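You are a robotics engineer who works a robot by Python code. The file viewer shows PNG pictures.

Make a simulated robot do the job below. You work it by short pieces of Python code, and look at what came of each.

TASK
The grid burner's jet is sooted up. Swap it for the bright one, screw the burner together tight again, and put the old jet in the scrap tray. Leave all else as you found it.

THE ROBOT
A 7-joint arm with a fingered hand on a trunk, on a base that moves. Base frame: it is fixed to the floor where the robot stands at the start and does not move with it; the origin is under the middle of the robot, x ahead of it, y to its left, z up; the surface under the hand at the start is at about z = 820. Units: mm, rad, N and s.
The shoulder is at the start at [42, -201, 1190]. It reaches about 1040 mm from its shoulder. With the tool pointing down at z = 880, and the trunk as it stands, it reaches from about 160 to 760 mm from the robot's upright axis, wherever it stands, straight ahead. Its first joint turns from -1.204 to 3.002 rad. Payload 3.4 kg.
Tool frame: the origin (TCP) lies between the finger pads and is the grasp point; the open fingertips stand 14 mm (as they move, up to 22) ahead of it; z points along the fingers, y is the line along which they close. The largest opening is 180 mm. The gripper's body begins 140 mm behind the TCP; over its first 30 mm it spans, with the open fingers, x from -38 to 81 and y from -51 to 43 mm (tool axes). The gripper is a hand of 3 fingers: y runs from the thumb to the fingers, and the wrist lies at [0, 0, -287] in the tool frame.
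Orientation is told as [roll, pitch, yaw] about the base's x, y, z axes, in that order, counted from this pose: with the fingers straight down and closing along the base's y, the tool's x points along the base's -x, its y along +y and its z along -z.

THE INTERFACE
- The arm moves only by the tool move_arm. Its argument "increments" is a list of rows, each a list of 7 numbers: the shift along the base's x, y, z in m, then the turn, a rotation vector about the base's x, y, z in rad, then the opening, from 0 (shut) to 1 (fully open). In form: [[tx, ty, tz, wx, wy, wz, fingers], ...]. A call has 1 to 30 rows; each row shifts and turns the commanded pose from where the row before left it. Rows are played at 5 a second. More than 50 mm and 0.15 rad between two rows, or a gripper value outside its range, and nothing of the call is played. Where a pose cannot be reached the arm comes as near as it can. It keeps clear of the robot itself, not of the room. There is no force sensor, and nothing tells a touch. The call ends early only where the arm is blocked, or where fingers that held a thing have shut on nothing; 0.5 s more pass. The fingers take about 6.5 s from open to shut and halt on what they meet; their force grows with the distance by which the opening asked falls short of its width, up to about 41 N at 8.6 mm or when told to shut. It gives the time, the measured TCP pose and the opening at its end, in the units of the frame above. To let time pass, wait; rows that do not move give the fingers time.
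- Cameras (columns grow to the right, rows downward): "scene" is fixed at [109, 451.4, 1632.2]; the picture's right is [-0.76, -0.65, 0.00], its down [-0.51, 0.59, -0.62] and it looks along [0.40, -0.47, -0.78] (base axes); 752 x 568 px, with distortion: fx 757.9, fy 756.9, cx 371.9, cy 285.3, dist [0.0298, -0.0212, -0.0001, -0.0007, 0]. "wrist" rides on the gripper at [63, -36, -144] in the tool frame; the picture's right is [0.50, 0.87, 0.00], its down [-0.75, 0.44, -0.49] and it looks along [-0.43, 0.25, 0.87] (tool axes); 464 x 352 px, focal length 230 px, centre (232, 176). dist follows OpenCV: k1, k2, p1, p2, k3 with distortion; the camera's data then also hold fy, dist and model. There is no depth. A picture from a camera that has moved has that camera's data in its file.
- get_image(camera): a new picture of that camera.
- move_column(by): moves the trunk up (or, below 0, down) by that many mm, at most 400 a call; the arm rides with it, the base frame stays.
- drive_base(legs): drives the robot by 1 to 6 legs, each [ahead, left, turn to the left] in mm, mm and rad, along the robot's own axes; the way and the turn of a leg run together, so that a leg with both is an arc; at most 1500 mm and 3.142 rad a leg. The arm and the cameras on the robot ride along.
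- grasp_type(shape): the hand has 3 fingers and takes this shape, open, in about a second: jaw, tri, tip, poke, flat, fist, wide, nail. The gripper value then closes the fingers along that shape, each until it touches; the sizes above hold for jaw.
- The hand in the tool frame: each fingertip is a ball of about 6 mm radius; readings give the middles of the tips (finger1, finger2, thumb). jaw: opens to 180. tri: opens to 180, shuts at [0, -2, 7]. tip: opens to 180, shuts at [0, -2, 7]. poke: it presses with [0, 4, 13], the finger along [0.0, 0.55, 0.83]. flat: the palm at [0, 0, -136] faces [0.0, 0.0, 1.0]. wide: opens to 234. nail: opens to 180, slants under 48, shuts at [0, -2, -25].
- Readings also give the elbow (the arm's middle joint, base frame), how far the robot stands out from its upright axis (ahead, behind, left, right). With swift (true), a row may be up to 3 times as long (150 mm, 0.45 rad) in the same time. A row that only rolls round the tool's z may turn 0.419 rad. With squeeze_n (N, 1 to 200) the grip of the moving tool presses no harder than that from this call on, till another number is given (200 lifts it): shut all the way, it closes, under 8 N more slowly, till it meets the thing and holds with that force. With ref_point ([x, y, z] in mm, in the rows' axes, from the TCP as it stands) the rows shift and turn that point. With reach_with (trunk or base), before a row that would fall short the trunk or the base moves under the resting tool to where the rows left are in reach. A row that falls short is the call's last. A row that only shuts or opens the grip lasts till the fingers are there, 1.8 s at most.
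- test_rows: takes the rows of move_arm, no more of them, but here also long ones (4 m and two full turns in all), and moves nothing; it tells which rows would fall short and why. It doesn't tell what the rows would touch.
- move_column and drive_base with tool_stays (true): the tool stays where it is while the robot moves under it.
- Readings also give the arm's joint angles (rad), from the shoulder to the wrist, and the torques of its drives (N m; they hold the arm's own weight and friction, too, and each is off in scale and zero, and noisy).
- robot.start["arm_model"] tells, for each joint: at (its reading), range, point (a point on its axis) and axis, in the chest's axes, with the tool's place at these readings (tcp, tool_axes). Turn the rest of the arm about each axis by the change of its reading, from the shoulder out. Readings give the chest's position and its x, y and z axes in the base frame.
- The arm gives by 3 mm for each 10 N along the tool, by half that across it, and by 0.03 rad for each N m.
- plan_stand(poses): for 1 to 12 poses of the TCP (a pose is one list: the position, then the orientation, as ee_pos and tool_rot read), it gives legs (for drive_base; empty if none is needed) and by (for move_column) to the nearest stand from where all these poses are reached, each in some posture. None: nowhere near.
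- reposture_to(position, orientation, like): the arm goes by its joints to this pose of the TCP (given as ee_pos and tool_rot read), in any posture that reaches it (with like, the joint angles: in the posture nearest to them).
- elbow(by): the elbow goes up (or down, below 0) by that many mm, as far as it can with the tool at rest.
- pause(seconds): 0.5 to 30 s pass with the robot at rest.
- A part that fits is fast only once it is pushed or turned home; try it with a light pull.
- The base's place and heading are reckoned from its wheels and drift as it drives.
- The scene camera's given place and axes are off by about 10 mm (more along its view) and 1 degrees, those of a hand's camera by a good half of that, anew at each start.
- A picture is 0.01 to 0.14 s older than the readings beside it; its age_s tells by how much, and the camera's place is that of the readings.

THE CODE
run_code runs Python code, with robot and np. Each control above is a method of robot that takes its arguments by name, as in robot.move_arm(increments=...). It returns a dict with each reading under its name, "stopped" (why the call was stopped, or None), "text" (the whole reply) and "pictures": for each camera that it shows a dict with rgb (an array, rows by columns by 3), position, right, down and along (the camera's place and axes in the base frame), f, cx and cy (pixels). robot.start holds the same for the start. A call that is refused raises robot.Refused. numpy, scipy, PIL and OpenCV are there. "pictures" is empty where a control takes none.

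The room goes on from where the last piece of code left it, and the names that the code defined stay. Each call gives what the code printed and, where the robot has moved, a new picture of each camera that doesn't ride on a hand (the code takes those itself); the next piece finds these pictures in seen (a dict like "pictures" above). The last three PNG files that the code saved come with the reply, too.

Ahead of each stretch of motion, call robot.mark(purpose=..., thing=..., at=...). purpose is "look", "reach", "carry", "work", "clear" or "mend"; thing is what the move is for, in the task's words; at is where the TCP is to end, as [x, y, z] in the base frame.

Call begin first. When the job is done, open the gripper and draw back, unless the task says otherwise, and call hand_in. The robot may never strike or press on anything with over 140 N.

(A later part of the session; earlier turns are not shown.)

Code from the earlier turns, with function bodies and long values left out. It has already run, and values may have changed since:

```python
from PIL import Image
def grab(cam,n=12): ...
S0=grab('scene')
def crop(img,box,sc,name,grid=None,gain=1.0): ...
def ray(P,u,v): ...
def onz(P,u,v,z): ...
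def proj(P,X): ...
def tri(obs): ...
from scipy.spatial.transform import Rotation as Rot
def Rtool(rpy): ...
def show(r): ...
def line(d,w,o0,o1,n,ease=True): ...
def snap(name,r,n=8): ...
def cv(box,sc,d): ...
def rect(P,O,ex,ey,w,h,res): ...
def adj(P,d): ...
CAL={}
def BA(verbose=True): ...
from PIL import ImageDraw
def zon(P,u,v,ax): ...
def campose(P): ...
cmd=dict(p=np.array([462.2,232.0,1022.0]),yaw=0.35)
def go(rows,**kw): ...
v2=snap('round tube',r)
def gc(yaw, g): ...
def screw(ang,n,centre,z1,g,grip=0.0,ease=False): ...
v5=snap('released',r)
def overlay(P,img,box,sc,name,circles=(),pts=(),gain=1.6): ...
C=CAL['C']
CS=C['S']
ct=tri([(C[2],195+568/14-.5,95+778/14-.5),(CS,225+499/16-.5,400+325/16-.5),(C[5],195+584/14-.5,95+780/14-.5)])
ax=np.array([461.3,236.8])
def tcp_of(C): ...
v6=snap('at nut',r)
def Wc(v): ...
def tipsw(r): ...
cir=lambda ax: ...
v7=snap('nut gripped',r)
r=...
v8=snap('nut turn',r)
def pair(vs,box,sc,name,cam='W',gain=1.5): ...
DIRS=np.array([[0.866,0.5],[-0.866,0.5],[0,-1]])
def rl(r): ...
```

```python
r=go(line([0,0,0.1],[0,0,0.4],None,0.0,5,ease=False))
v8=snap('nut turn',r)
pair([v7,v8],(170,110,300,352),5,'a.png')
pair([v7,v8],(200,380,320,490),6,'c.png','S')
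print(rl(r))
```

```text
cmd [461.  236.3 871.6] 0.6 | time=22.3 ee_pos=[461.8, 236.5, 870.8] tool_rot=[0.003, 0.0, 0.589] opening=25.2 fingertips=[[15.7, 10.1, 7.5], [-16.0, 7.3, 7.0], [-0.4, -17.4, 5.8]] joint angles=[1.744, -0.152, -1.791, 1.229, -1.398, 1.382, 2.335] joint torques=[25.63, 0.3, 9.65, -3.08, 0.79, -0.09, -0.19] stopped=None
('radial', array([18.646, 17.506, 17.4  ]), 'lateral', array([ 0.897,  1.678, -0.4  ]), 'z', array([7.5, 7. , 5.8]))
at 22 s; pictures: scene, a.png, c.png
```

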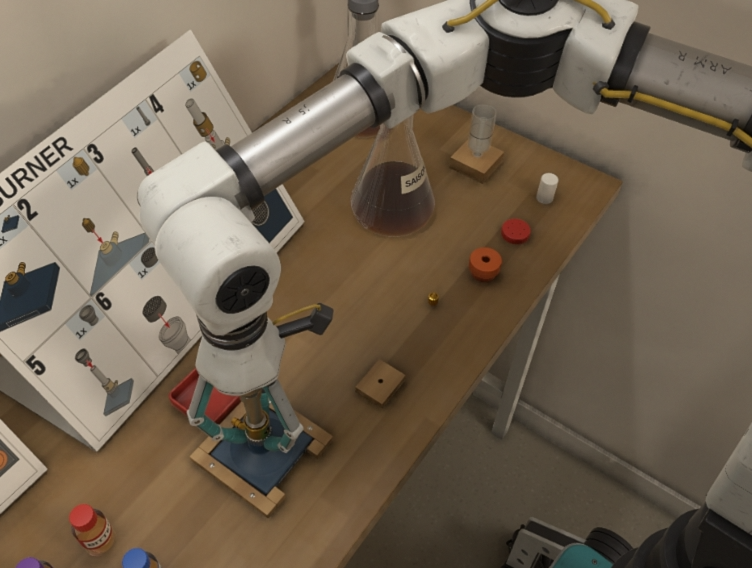

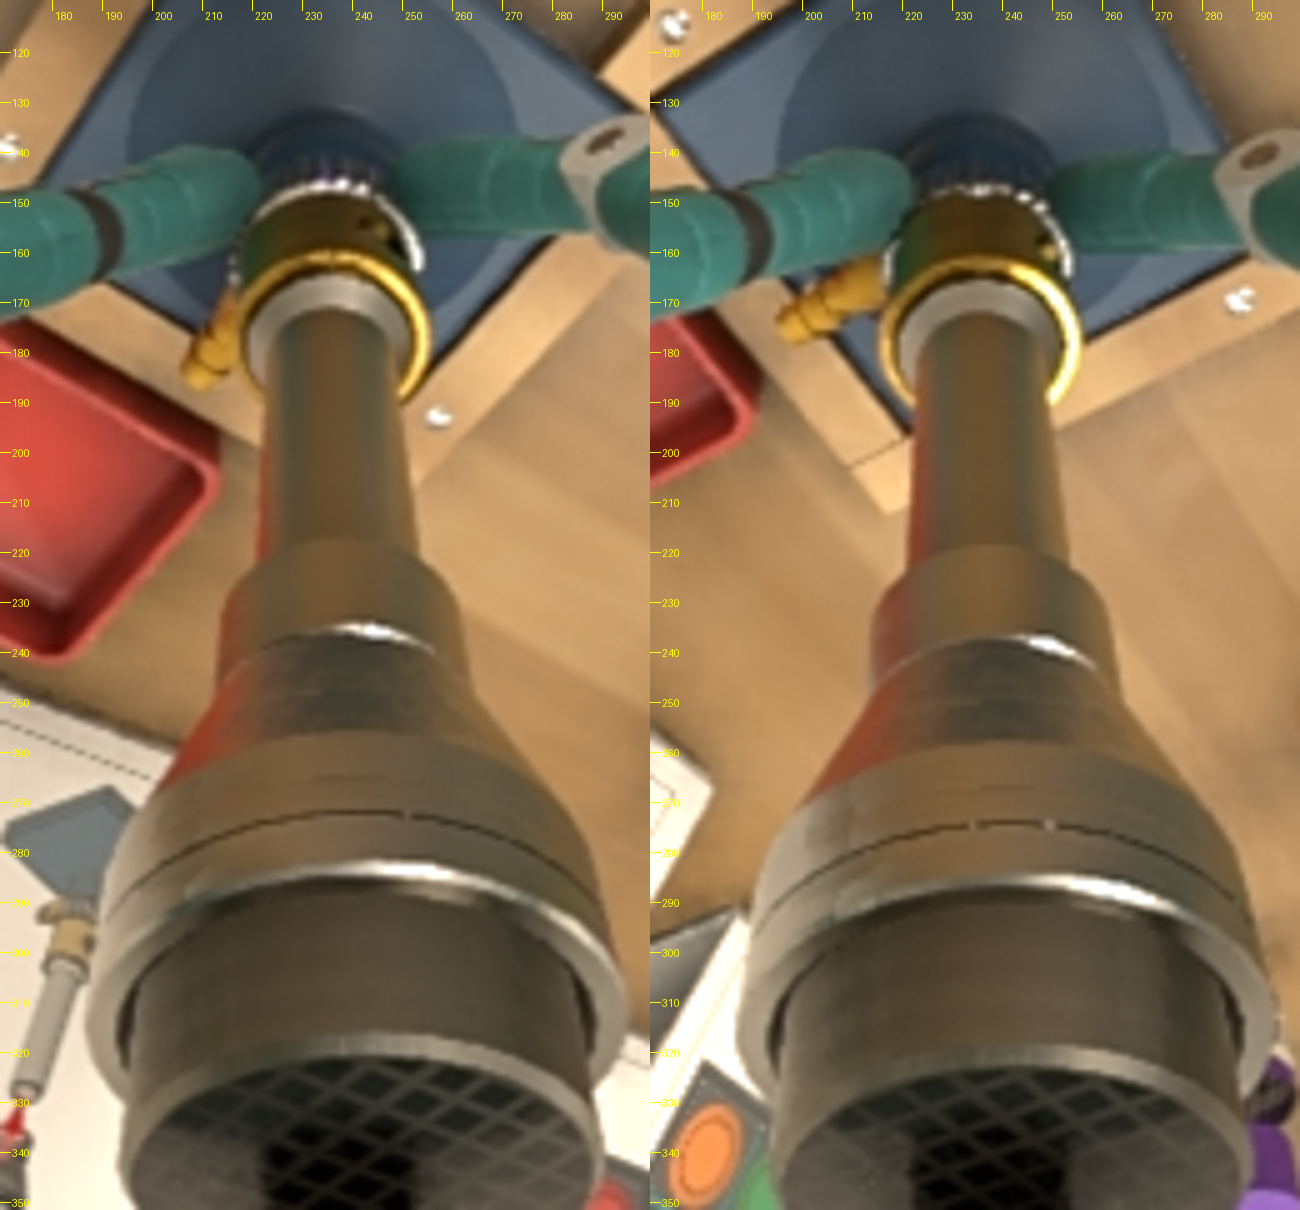

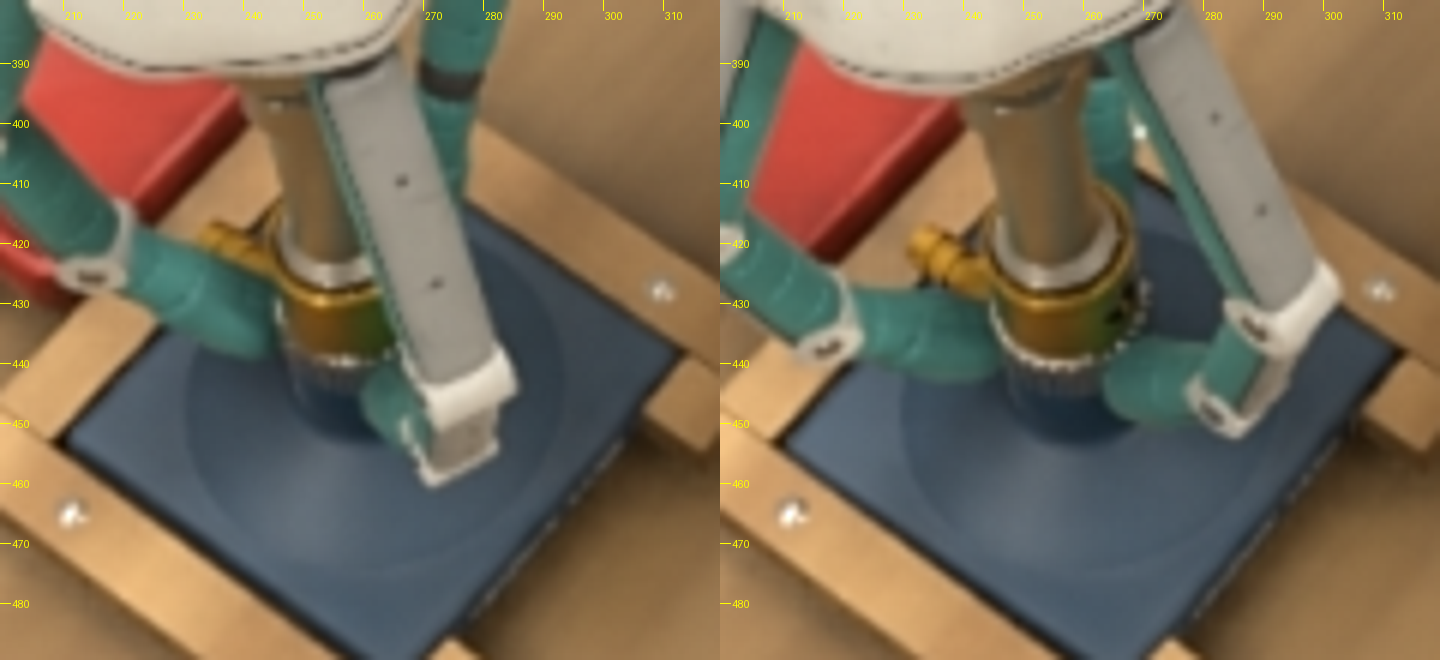

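```python
r=go([[0,0,0,0,0,0,0.0]]*2+line([0,0,0.1],[0,0,0.35],None,0.0,5,ease=False),squeeze_n=32)
v9=snap('nut turn',r)
pair([v8,v9],(170,110,300,352),5,'a.png')
pair([v8,v9],(200,380,320,490),6,'c.png','S')
print(rl(r))
```

```text
cmd [461.  236.3 871.7] 0.95 | time=24.3 ee_pos=[475.4, 246.5, 869.8] tool_rot=[-0.02, -0.051, 0.948] opening=0.0 fingertips=[[-8.3, -29.8, -6.1], [41.2, 11.6, -13.1], [0.0, 3.0, 2.9]] joint angles=[1.747, -0.138, -1.775, 1.26, -1.45, 1.351, 2.007] joint torques=[18.73, -2.4, 6.09, 6.83, 7.0, 7.12, -0.05] stopped=None
('radial', array([-22.088, -29.879,  -3.   ]), 'lateral', array([-21.657, -30.646,   0.   ]), 'z', array([ -6.1, -13.1,   2.9]))
at 24 s; pictures: scene, a.png, c.png
```

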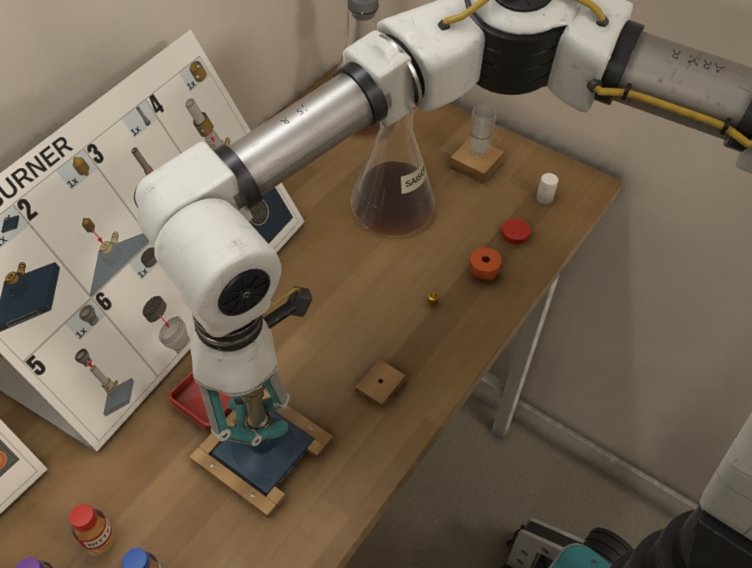

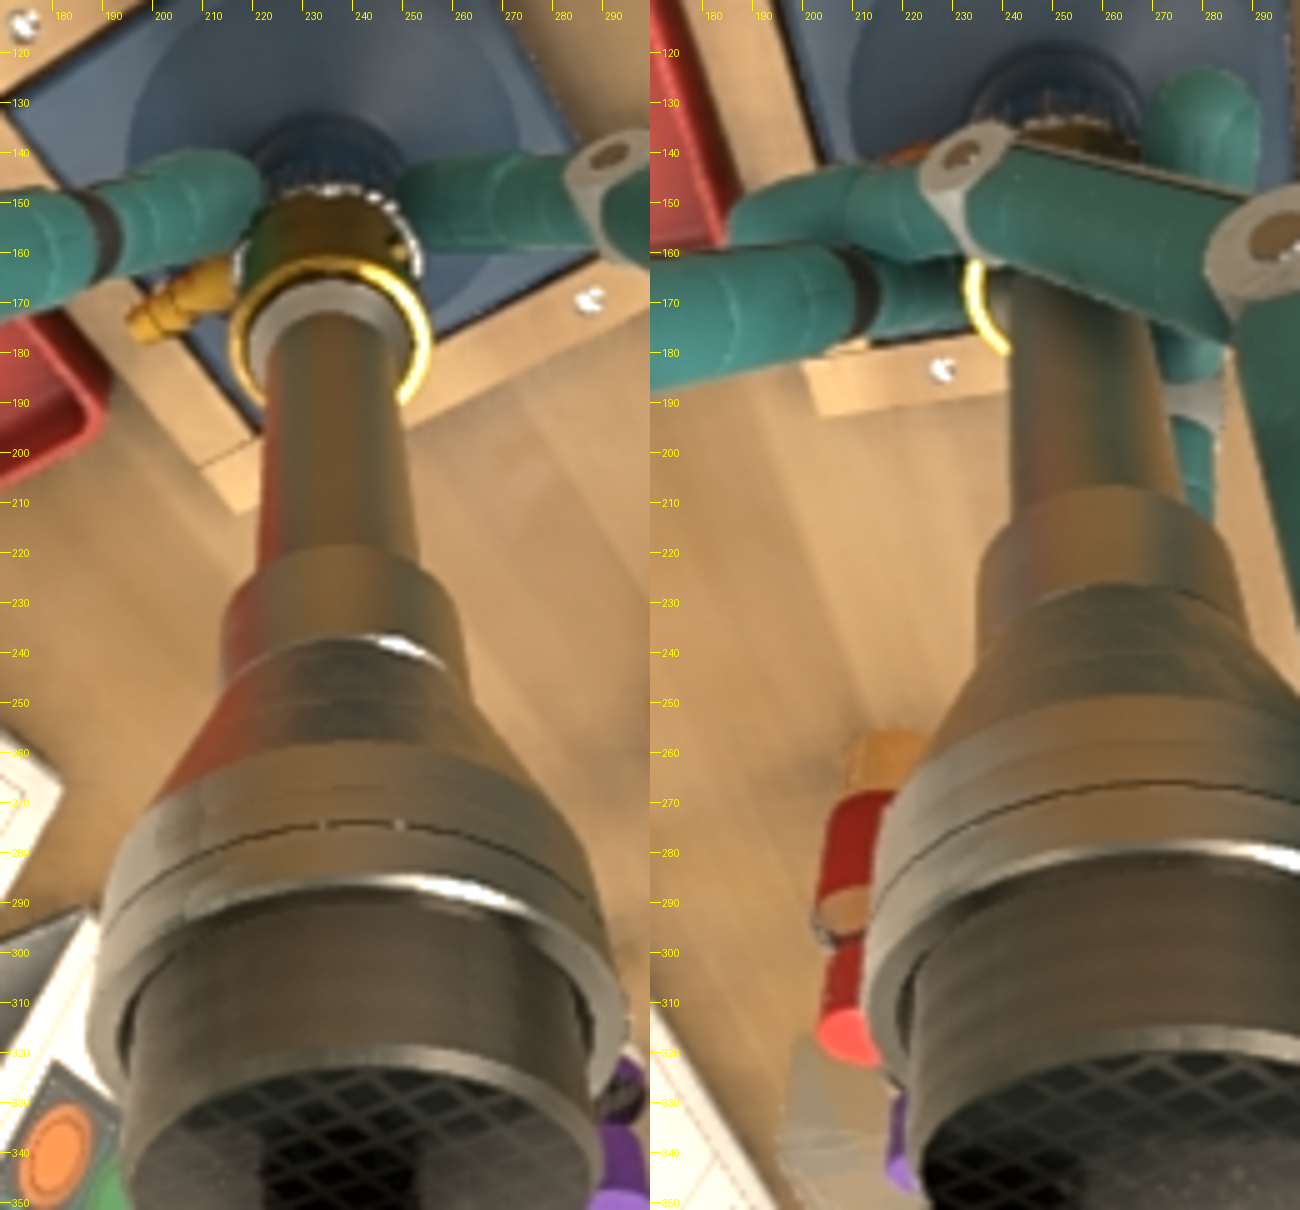

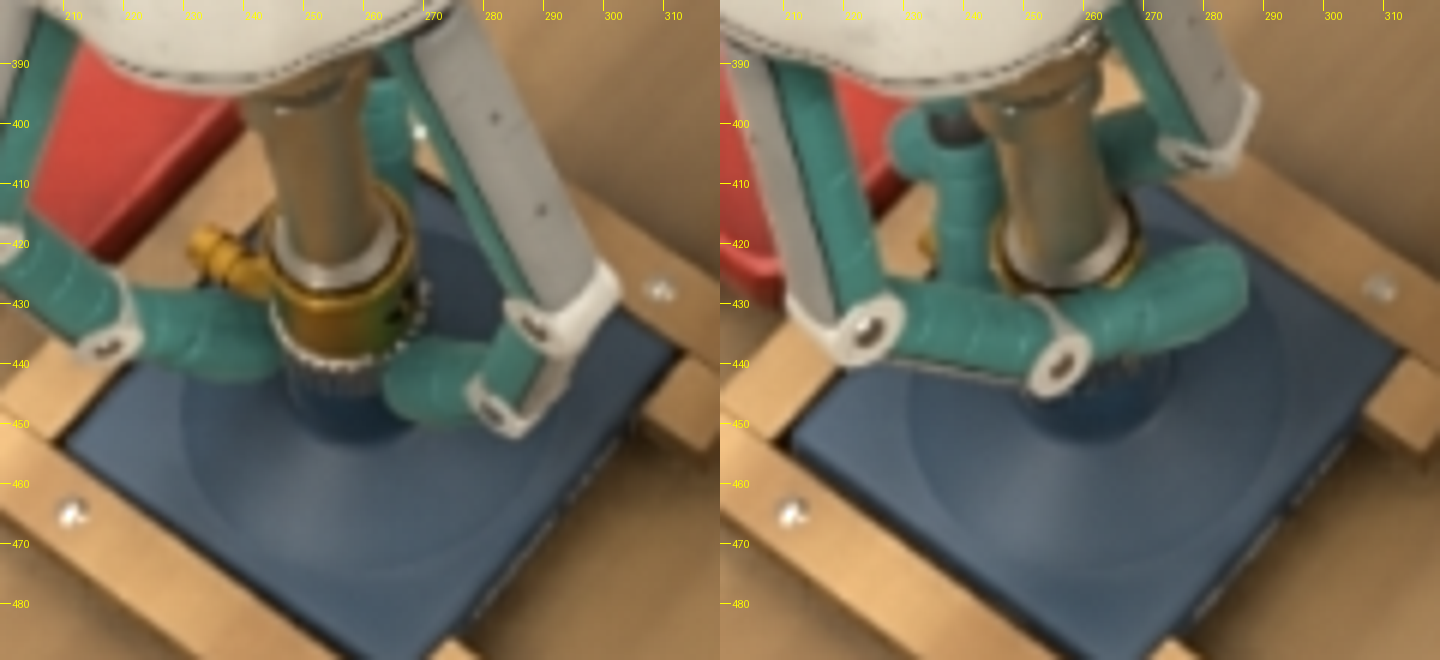

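```python
robot.mark(purpose='mend',thing='burner barrel (knurled nut)',at=[461,236.3,871.7])
r=go([[0,0,0,0,0,0,0.26]]*2,squeeze_n=8)
v10=snap('released',r)
pair([v8,v10],(170,110,300,352),5,'a.png')
pair([v8,v10],(200,380,320,490),6,'c.png','S')
print(rl(r))
```

```text
cmd [461.  236.3 871.7] 0.95 | time=26.4 ee_pos=[461.7, 237.6, 871.5] tool_rot=[0.0, 0.002, 0.948] opening=46.8 fingertips=[[26.3, 15.3, 7.1], [-26.3, 15.3, 7.6], [0.0, -29.6, 7.1]] joint angles=[1.737, -0.152, -1.777, 1.227, -1.414, 1.398, 1.979] joint torques=[23.17, 0.9, 8.56, -2.11, 0.74, 0.01, 0.01] stopped=None
('radial', array([30.426, 30.426, 29.6  ]), 'lateral', array([ 0.1, -0.1,  0. ]), 'z', array([7.1, 7.6, 7.1]))
at 26 s; pictures: scene, a.png, c.png
```

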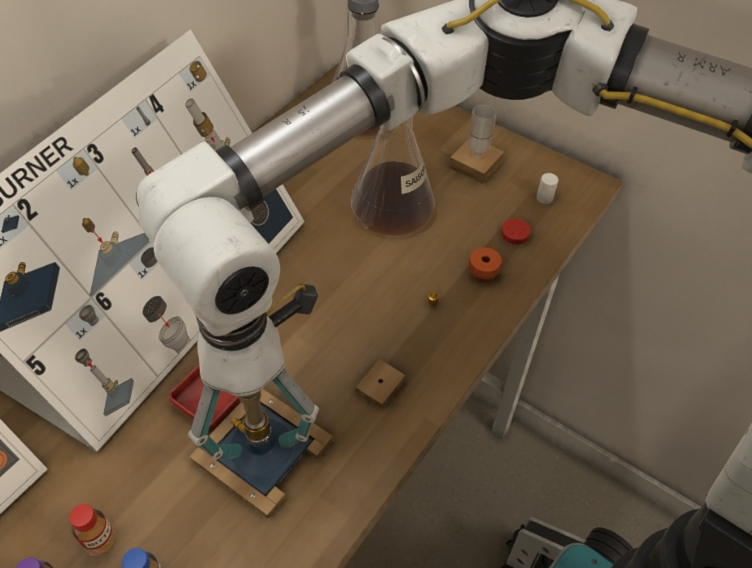

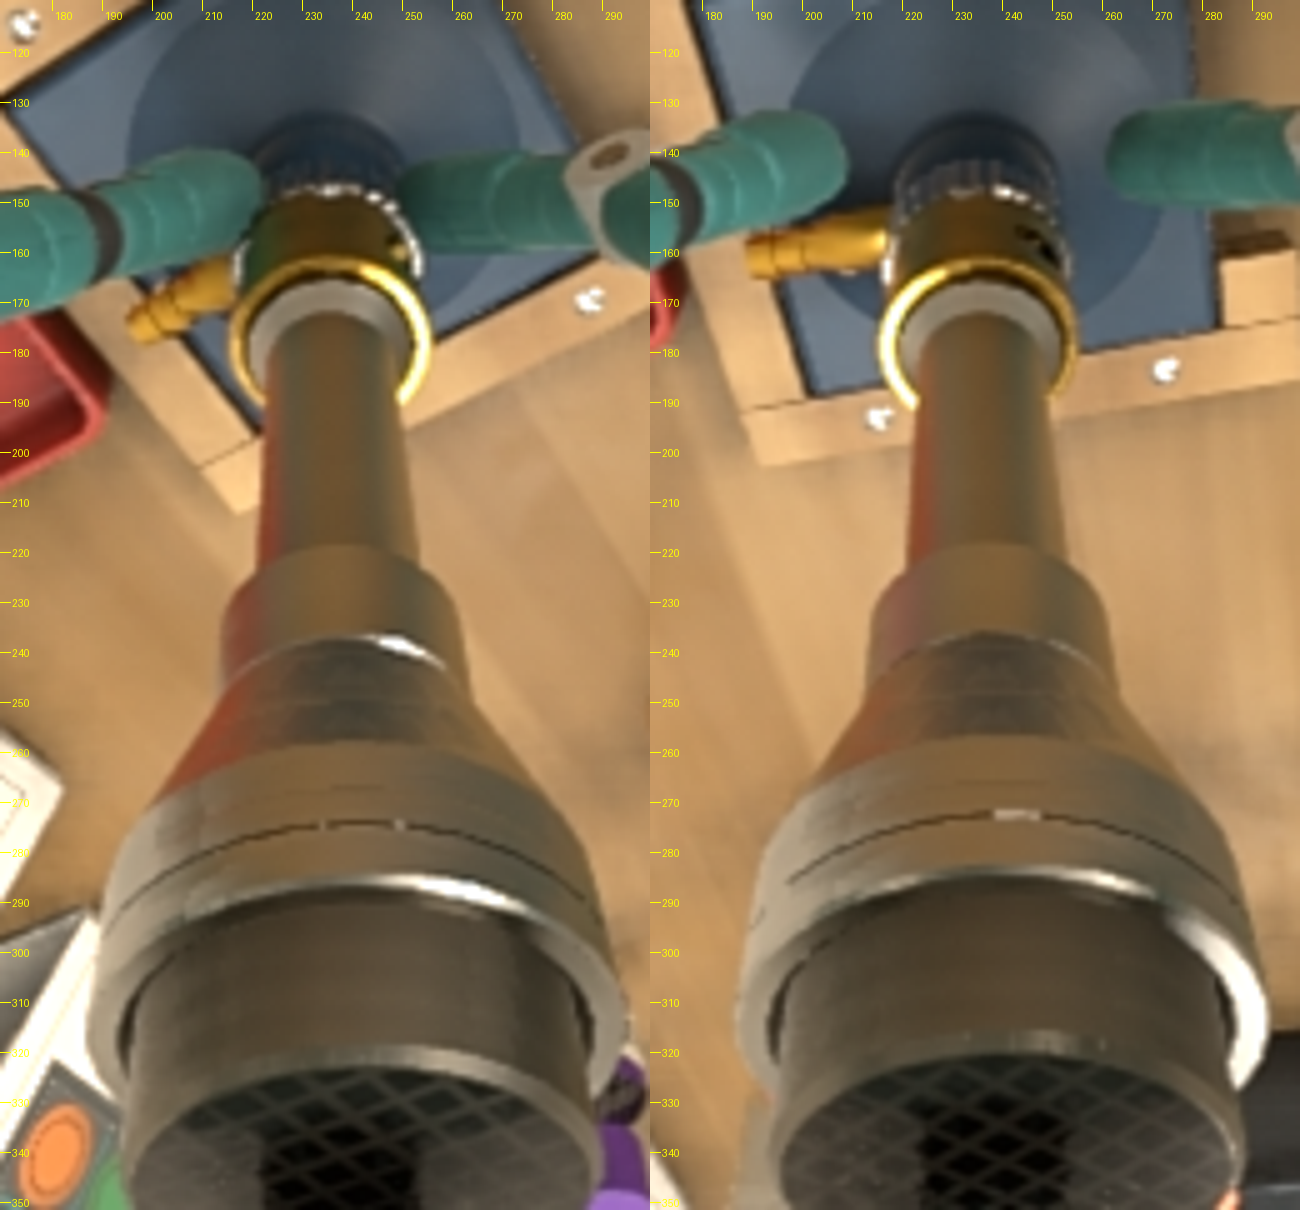

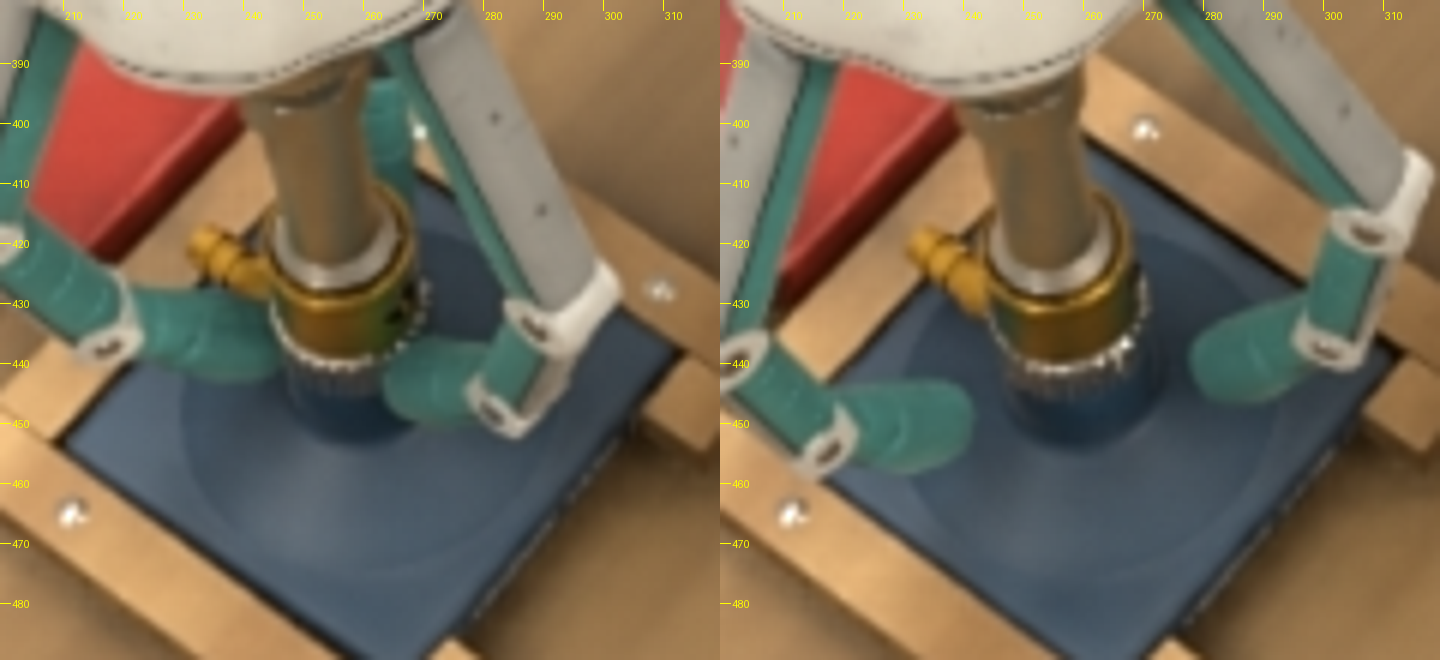

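```python
robot.mark(purpose='work',thing='burner barrel (knurled nut)',at=[461,236.3,872])
r=go([[0,0,0,0,0,0,0.0]],squeeze_n=12)
v11=snap('nut gripped',r);print(rl(r))
r=go(line([0,0,0.3],[0,0,0.9],None,0.0,7,ease=False))
v12=snap('nut turn',r)
pair([v11,v12],(170,110,300,352),5,'a.png')
pair([v11,v12],(200,380,320,490),6,'c.png','S')
print(rl(r))
```

```text
cmd [461.  236.3 871.7] 0.95 | time=27.9 ee_pos=[460.5, 237.4, 870.5] tool_rot=[0.0, 0.002, 0.948] opening=24.6 fingertips=[[15.4, 8.5, 6.9], [-15.5, 9.0, 6.6], [0.0, -18.0, 7.2]] joint angles=[1.735, -0.152, -1.778, 1.229, -1.414, 1.396, 1.981] joint torques=[23.75, 1.04, 8.75, -2.34, 0.85, 0.31, 0.08] stopped=None
('radial', array([17.586, 17.923, 18.   ]), 'lateral', array([-0.339, -0.044,  0.   ]), 'z', array([6.9, 6.6, 7.2]))
cmd [461.  236.3 872. ] 1.85 | time=29.9 ee_pos=[460.9, 237.1, 870.6] tool_rot=[0.003, 0.003, 1.851] opening=24.3 fingertips=[[13.5, 9.0, 6.1], [-15.5, 9.0, 6.6], [0.0, -16.9, 7.4]] joint angles=[1.712, -0.15, -1.747, 1.227, -1.447, 1.422, 1.08] joint torques=[23.89, 0.4, 7.98, -1.64, 1.0, 0.79, -0.14] stopped=None
('radial', array([16.191, 17.923, 16.9  ]), 'lateral', array([ 1.044, -0.044,  0.   ]), 'z', array([6.1, 6.6, 7.4]))
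at 30 s; pictures: scene, a.png, c.png
```

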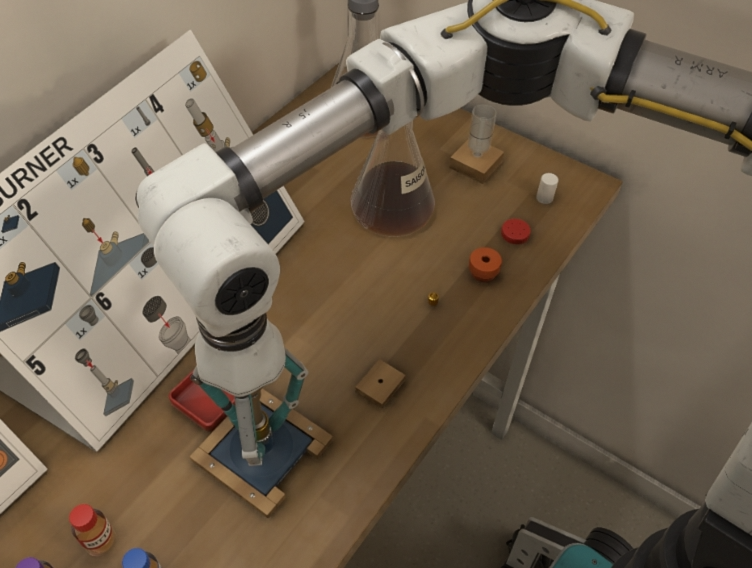

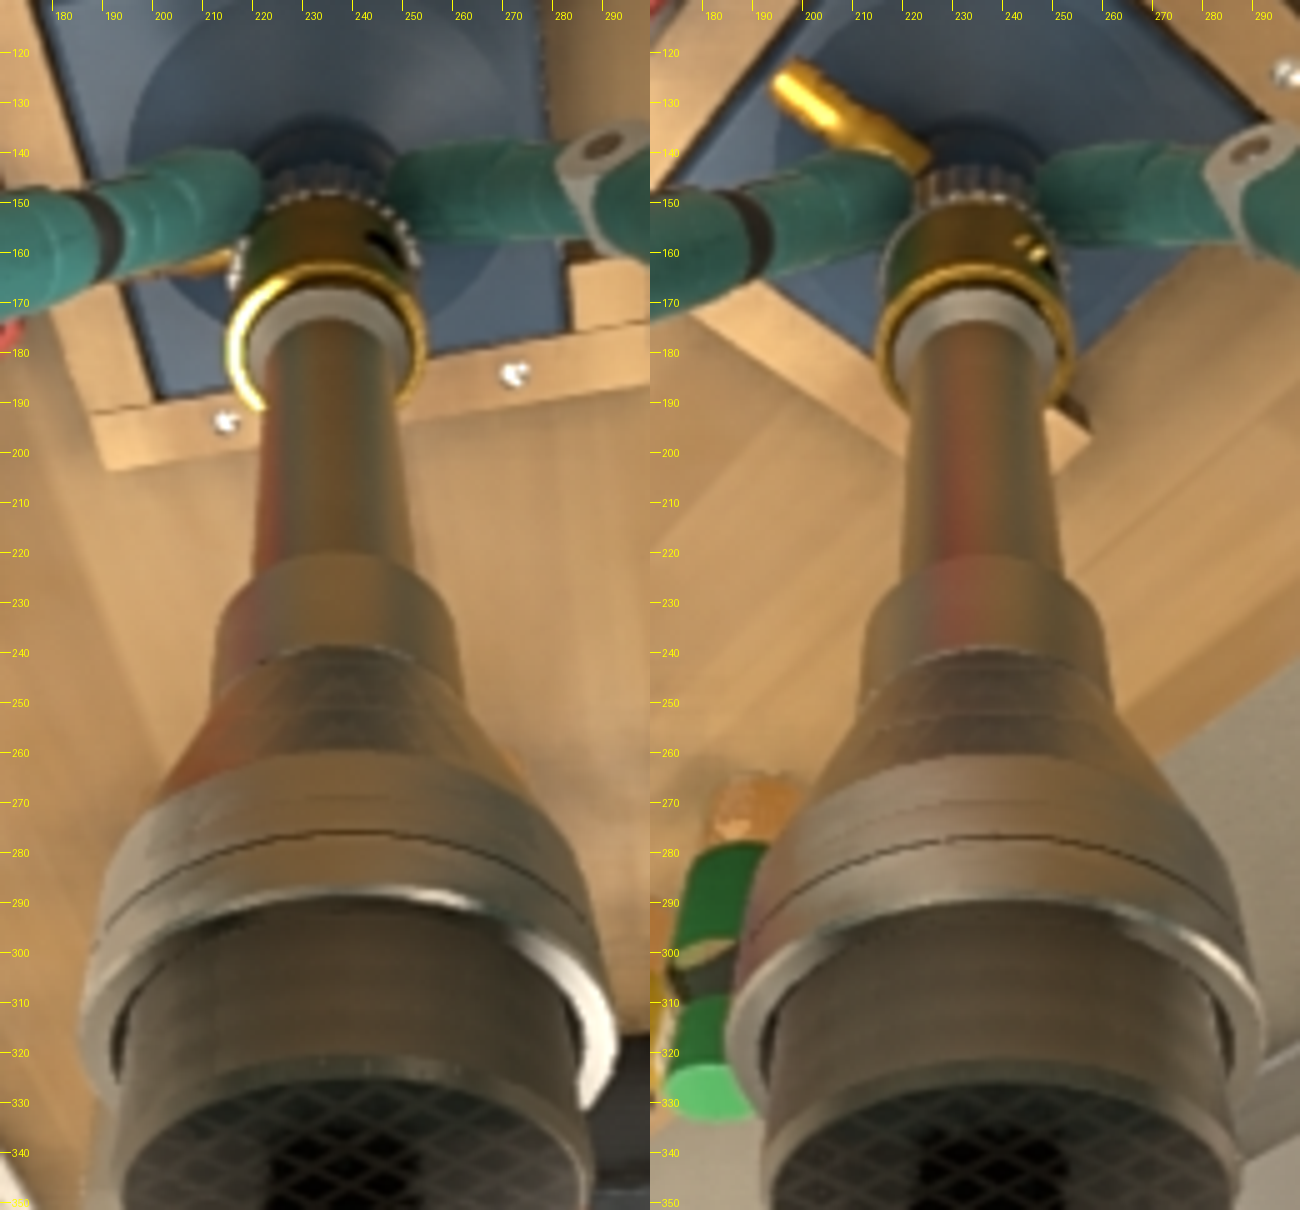

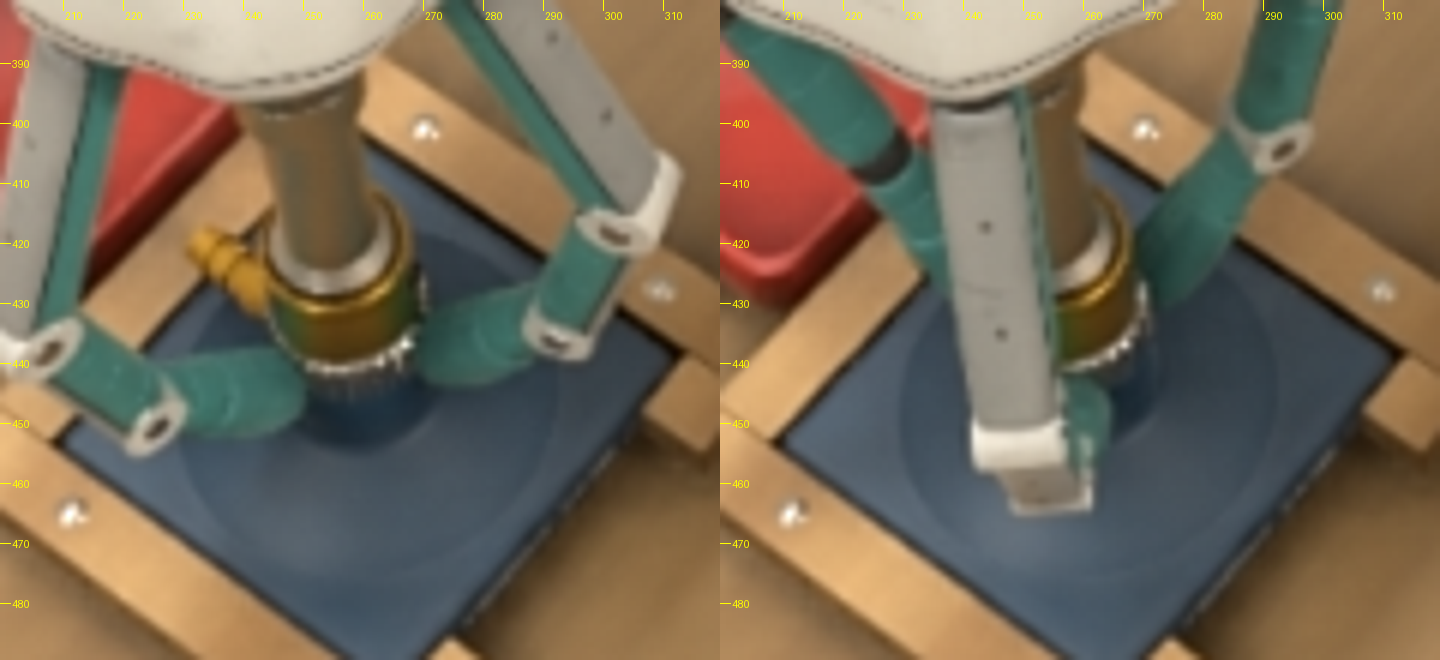

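```python
def okgrip(r,rad=17.5):
    _,ra,_,la,_,z=rl(r);return np.abs(la).max()<4 and np.abs(ra-rad).max()<4 and not r['stopped']
r=go(line([0,0.3,0.7],[0,0,1.95],None,0.0,14,ease=False))
v13=snap('nut turn',r);print(rl(r))
if okgrip(r):
    r=go(line([0,0,0.7],[0,0,1.95],None,0.0,14,ease=False))
v14=snap('nut turn',r);print(rl(r))
pair([v13,v14],(170,110,300,352),5,'a.png')
pair([v13,v14],(200,380,320,490),6,'c.png','S')
```

```text
cmd [461.  236.6 872.7] 3.8 | time=33.3 ee_pos=[460.9, 237.5, 870.9] tool_rot=[-0.001, -0.005, -2.48] opening=23.8 fingertips=[[15.9, 8.0, 6.7], [-15.7, 9.0, 7.8], [0.6, -18.2, 7.1]] joint angles=[1.677, -0.143, -1.696, 1.227, -1.497, 1.461, -0.867] joint torques=[23.22, -0.24, 8.25, -1.76, 0.9, 0.37, 0.03] stopped=None
('radial', array([17.769, 18.096, 18.2  ]), 'lateral', array([-1.022,  0.056,  0.6  ]), 'z', array([6.7, 7.8, 7.1]))
cmd [461.  236.6 873.4] 5.75 | time=36.6 ee_pos=[461.1, 237.1, 871.3] tool_rot=[0.0, 0.004, -0.534] opening=23.7 fingertips=[[14.1, 7.9, 7.7], [-15.9, 8.4, 7.2], [0.4, -17.6, 6.9]] joint angles=[1.655, -0.138, -1.667, 1.227, -1.529, 1.484, -2.815] joint torques=[24.86, 0.79, 8.45, -2.47, 0.32, 0.29, 0.03] stopped=None
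('radial', array([16.161, 17.969, 17.6  ]), 'lateral', array([-0.209,  0.676,  0.4  ]), 'z', array([7.7, 7.2, 6.9]))
at 37 s; pictures: scene, a.png, c.png
```

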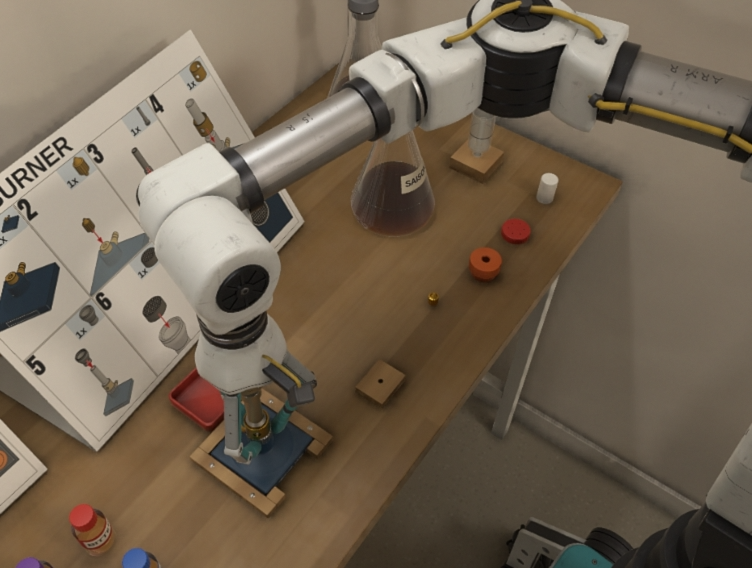

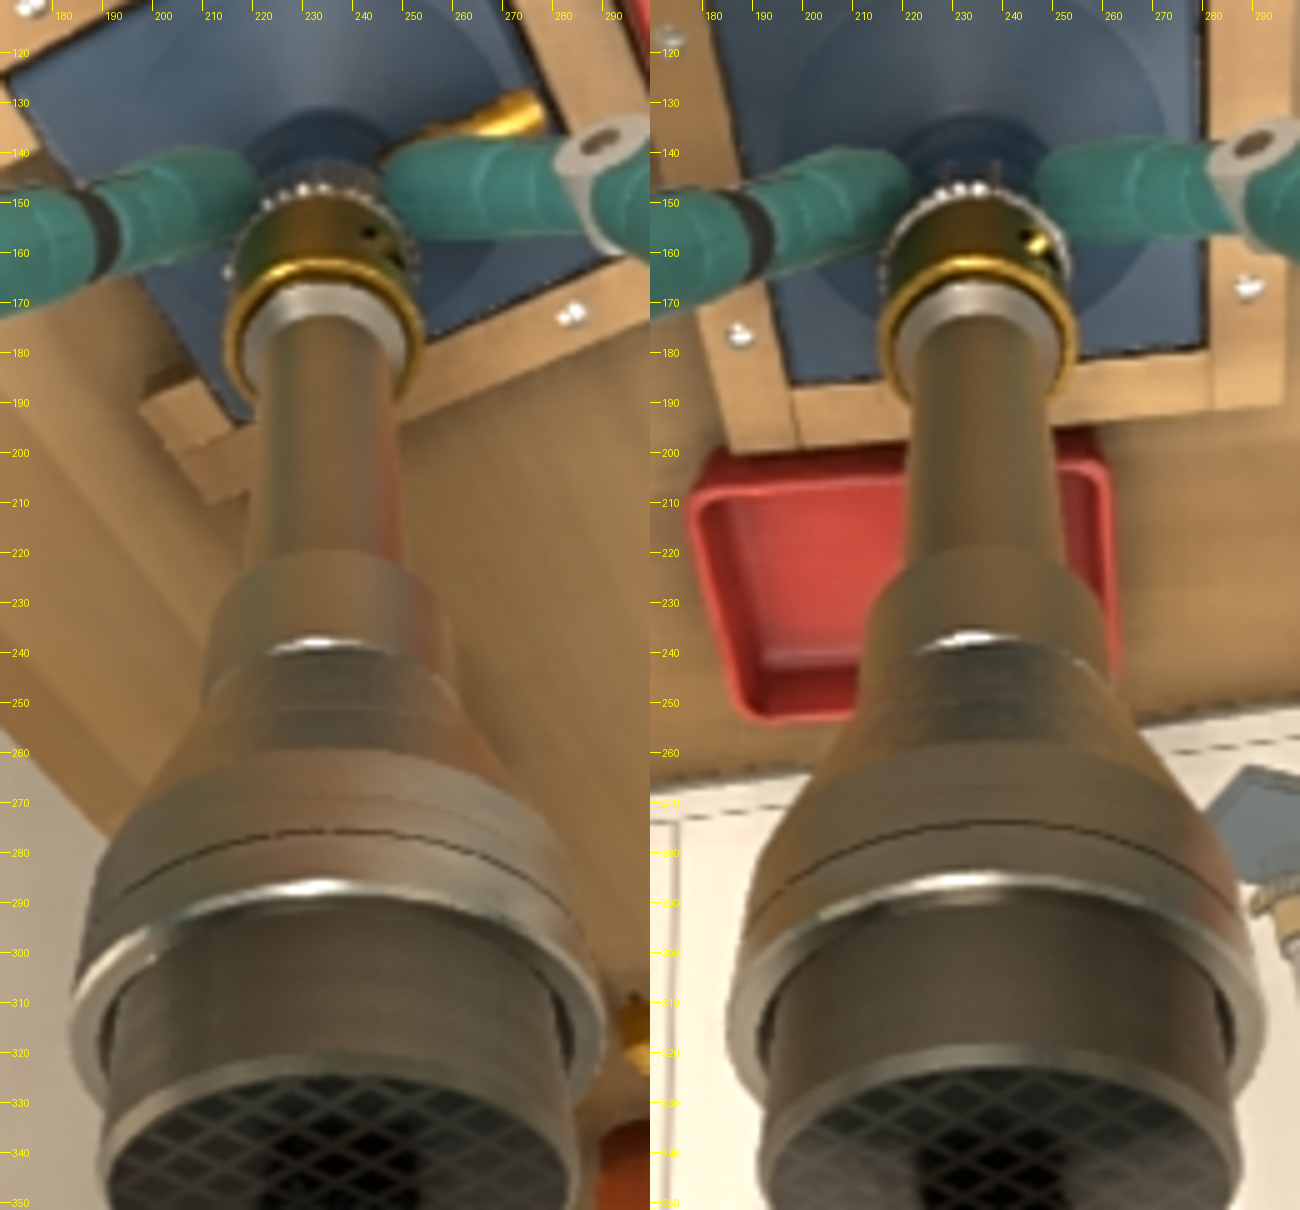

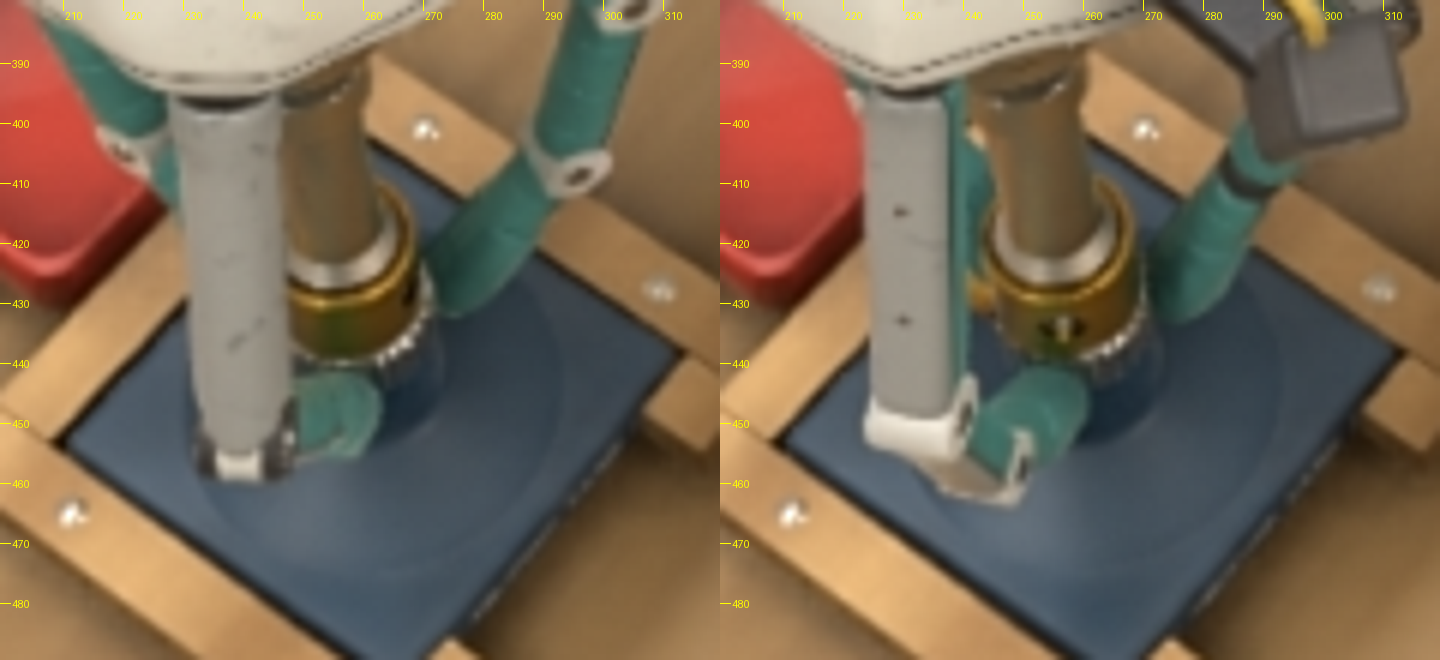

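```python
r=go(line([0,0,4],[0,0,0],None,0.0,3,ease=False))
v15=snap('pull',r);print(rl(r))
pair([v14,v15],(160,60,310,260),4.5,'a.png')
pair([v14,v15],(185,380,335,520),4.5,'c.png','S')
```

```text
cmd [461.  236.6 877.4] 5.75 | time=37.8 ee_pos=[462.0, 237.2, 874.0] tool_rot=[-0.004, 0.004, -0.537] opening=23.8 fingertips=[[13.7, 9.2, 7.5], [-16.4, 8.8, 8.0], [0.4, -17.6, 6.9]] joint angles=[1.66, -0.138, -1.665, 1.23, -1.527, 1.487, -2.81] joint torques=[26.91, -1.22, 11.47, -1.66, 1.37, 0.05, 0.02] stopped=None
('radial', array([16.464, 18.602, 17.6  ]), 'lateral', array([1.117, 0.579, 0.4  ]), 'z', array([7.5, 8. , 6.9]))
at 38 s; pictures: scene, a.png, c.png
```

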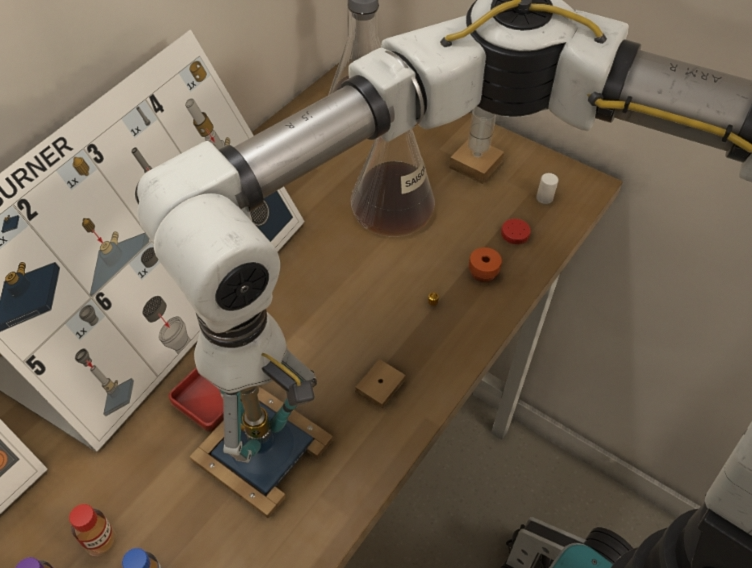

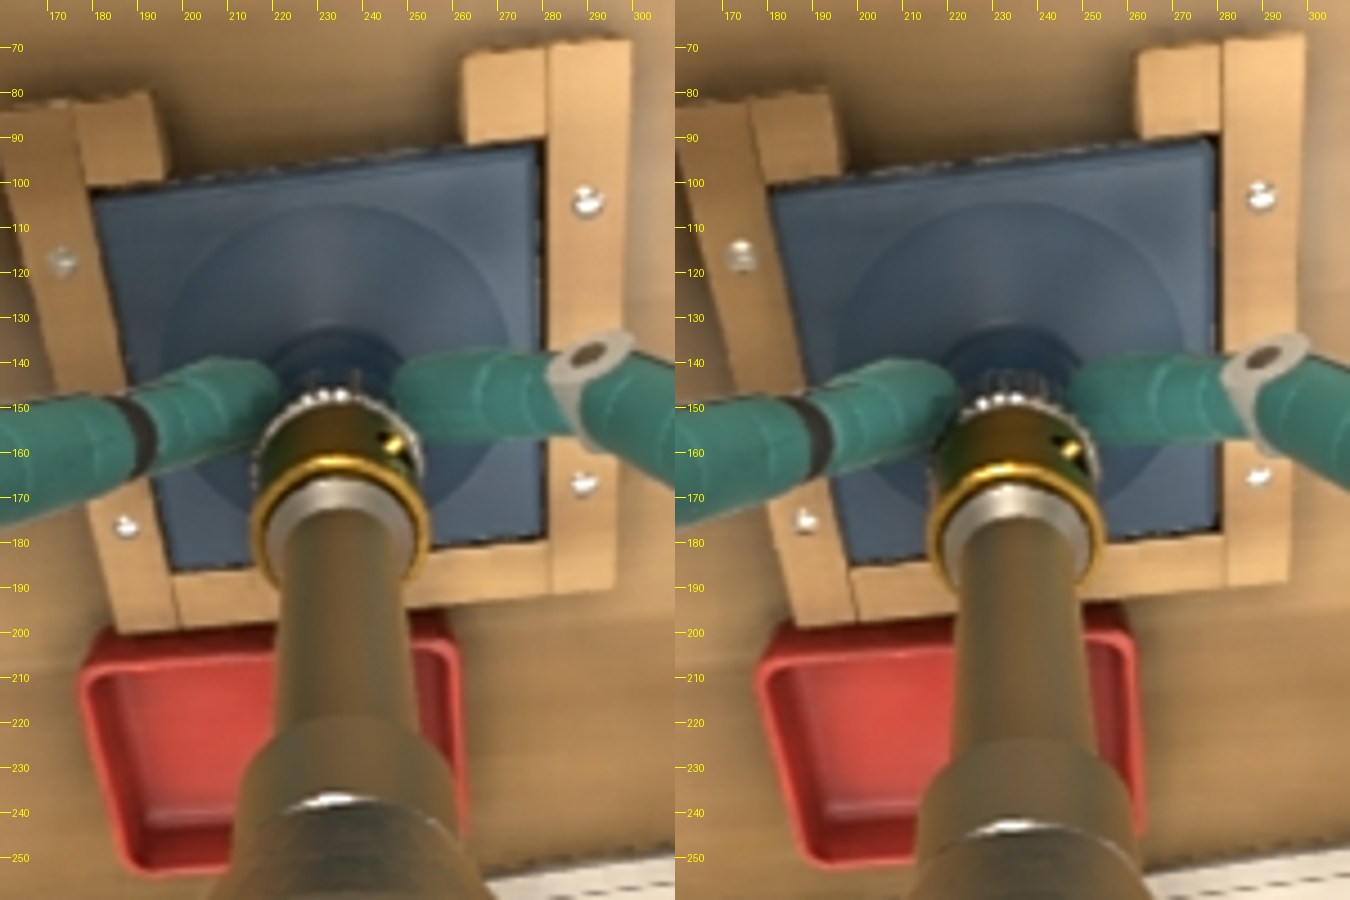

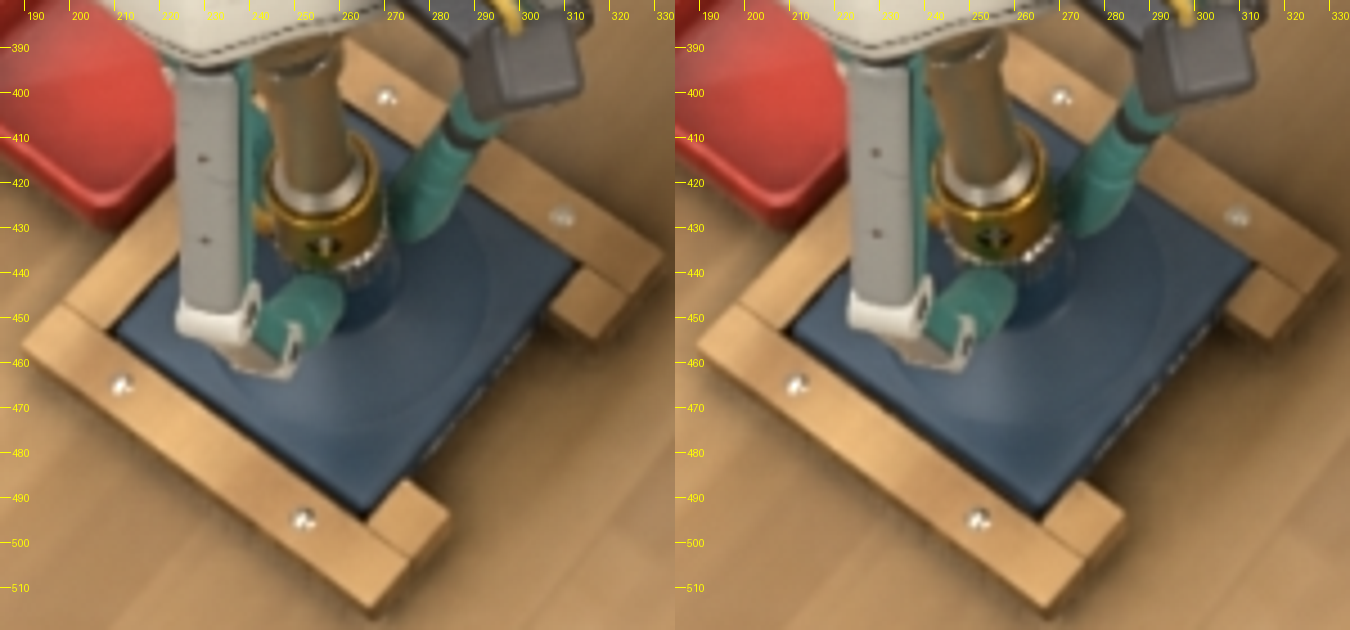

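```python
OP=0.215
def roll(ang,grip,step=0.41):
    n=int(np.ceil(abs(ang)/step)); return [[0,0,0,0,0,ang/n,grip]]*n
r=go(line([0,0,-3.6],[0,0,0],None,0.0,2,ease=False)+[[0,0,0,0,0,0,OP]])
v16=snap('open',r,4)
r=go(roll(-5.65,OP)+[[0,0,0.0004,0,0,0,OP]])
v17=snap('rewound',r);print(campose(v17['W']))
pair([v16,v17],(160,60,310,352),4.5,'a.png')
pair([v16,v17],(185,380,335,520),4.5,'c.png','S')
```

```text
cmd [461.  236.6 873.8] 5.75 | time=39.3 ee_pos=[461.3, 237.2, 873.1] tool_rot=[-0.004, 0.004, -0.537] opening=38.1 fingertips=[[22.6, 13.3, 7.6], [-22.9, 13.2, 7.6], [0.0, -25.6, 7.4]] joint angles=[1.656, -0.14, -1.665, 1.229, -1.527, 1.484, -2.812] joint torques=[24.64, -0.05, 8.46, -1.47, 0.88, 0.15, 0.0] stopped=None
cmd [461.  236.6 874.2] 0.1 | time=42.7 ee_pos=[462.8, 237.1, 871.8] tool_rot=[0.003, 0.002, 0.099] opening=38.9 fingertips=[[22.6, 13.3, 7.6], [-21.4, 12.6, 7.7], [0.0, -25.6, 7.4]] joint angles=[1.763, -0.154, -1.812, 1.23, -1.374, 1.368, 2.822] joint torques=[24.0, 0.6, 8.83, -3.08, 0.93, 0.23, 0.09] stopped=None
(array([462.134, 235.978, 873.072]), array([0.001, 0.002, 0.097]))
at 43 s; pictures: scene, a.png, c.png
```

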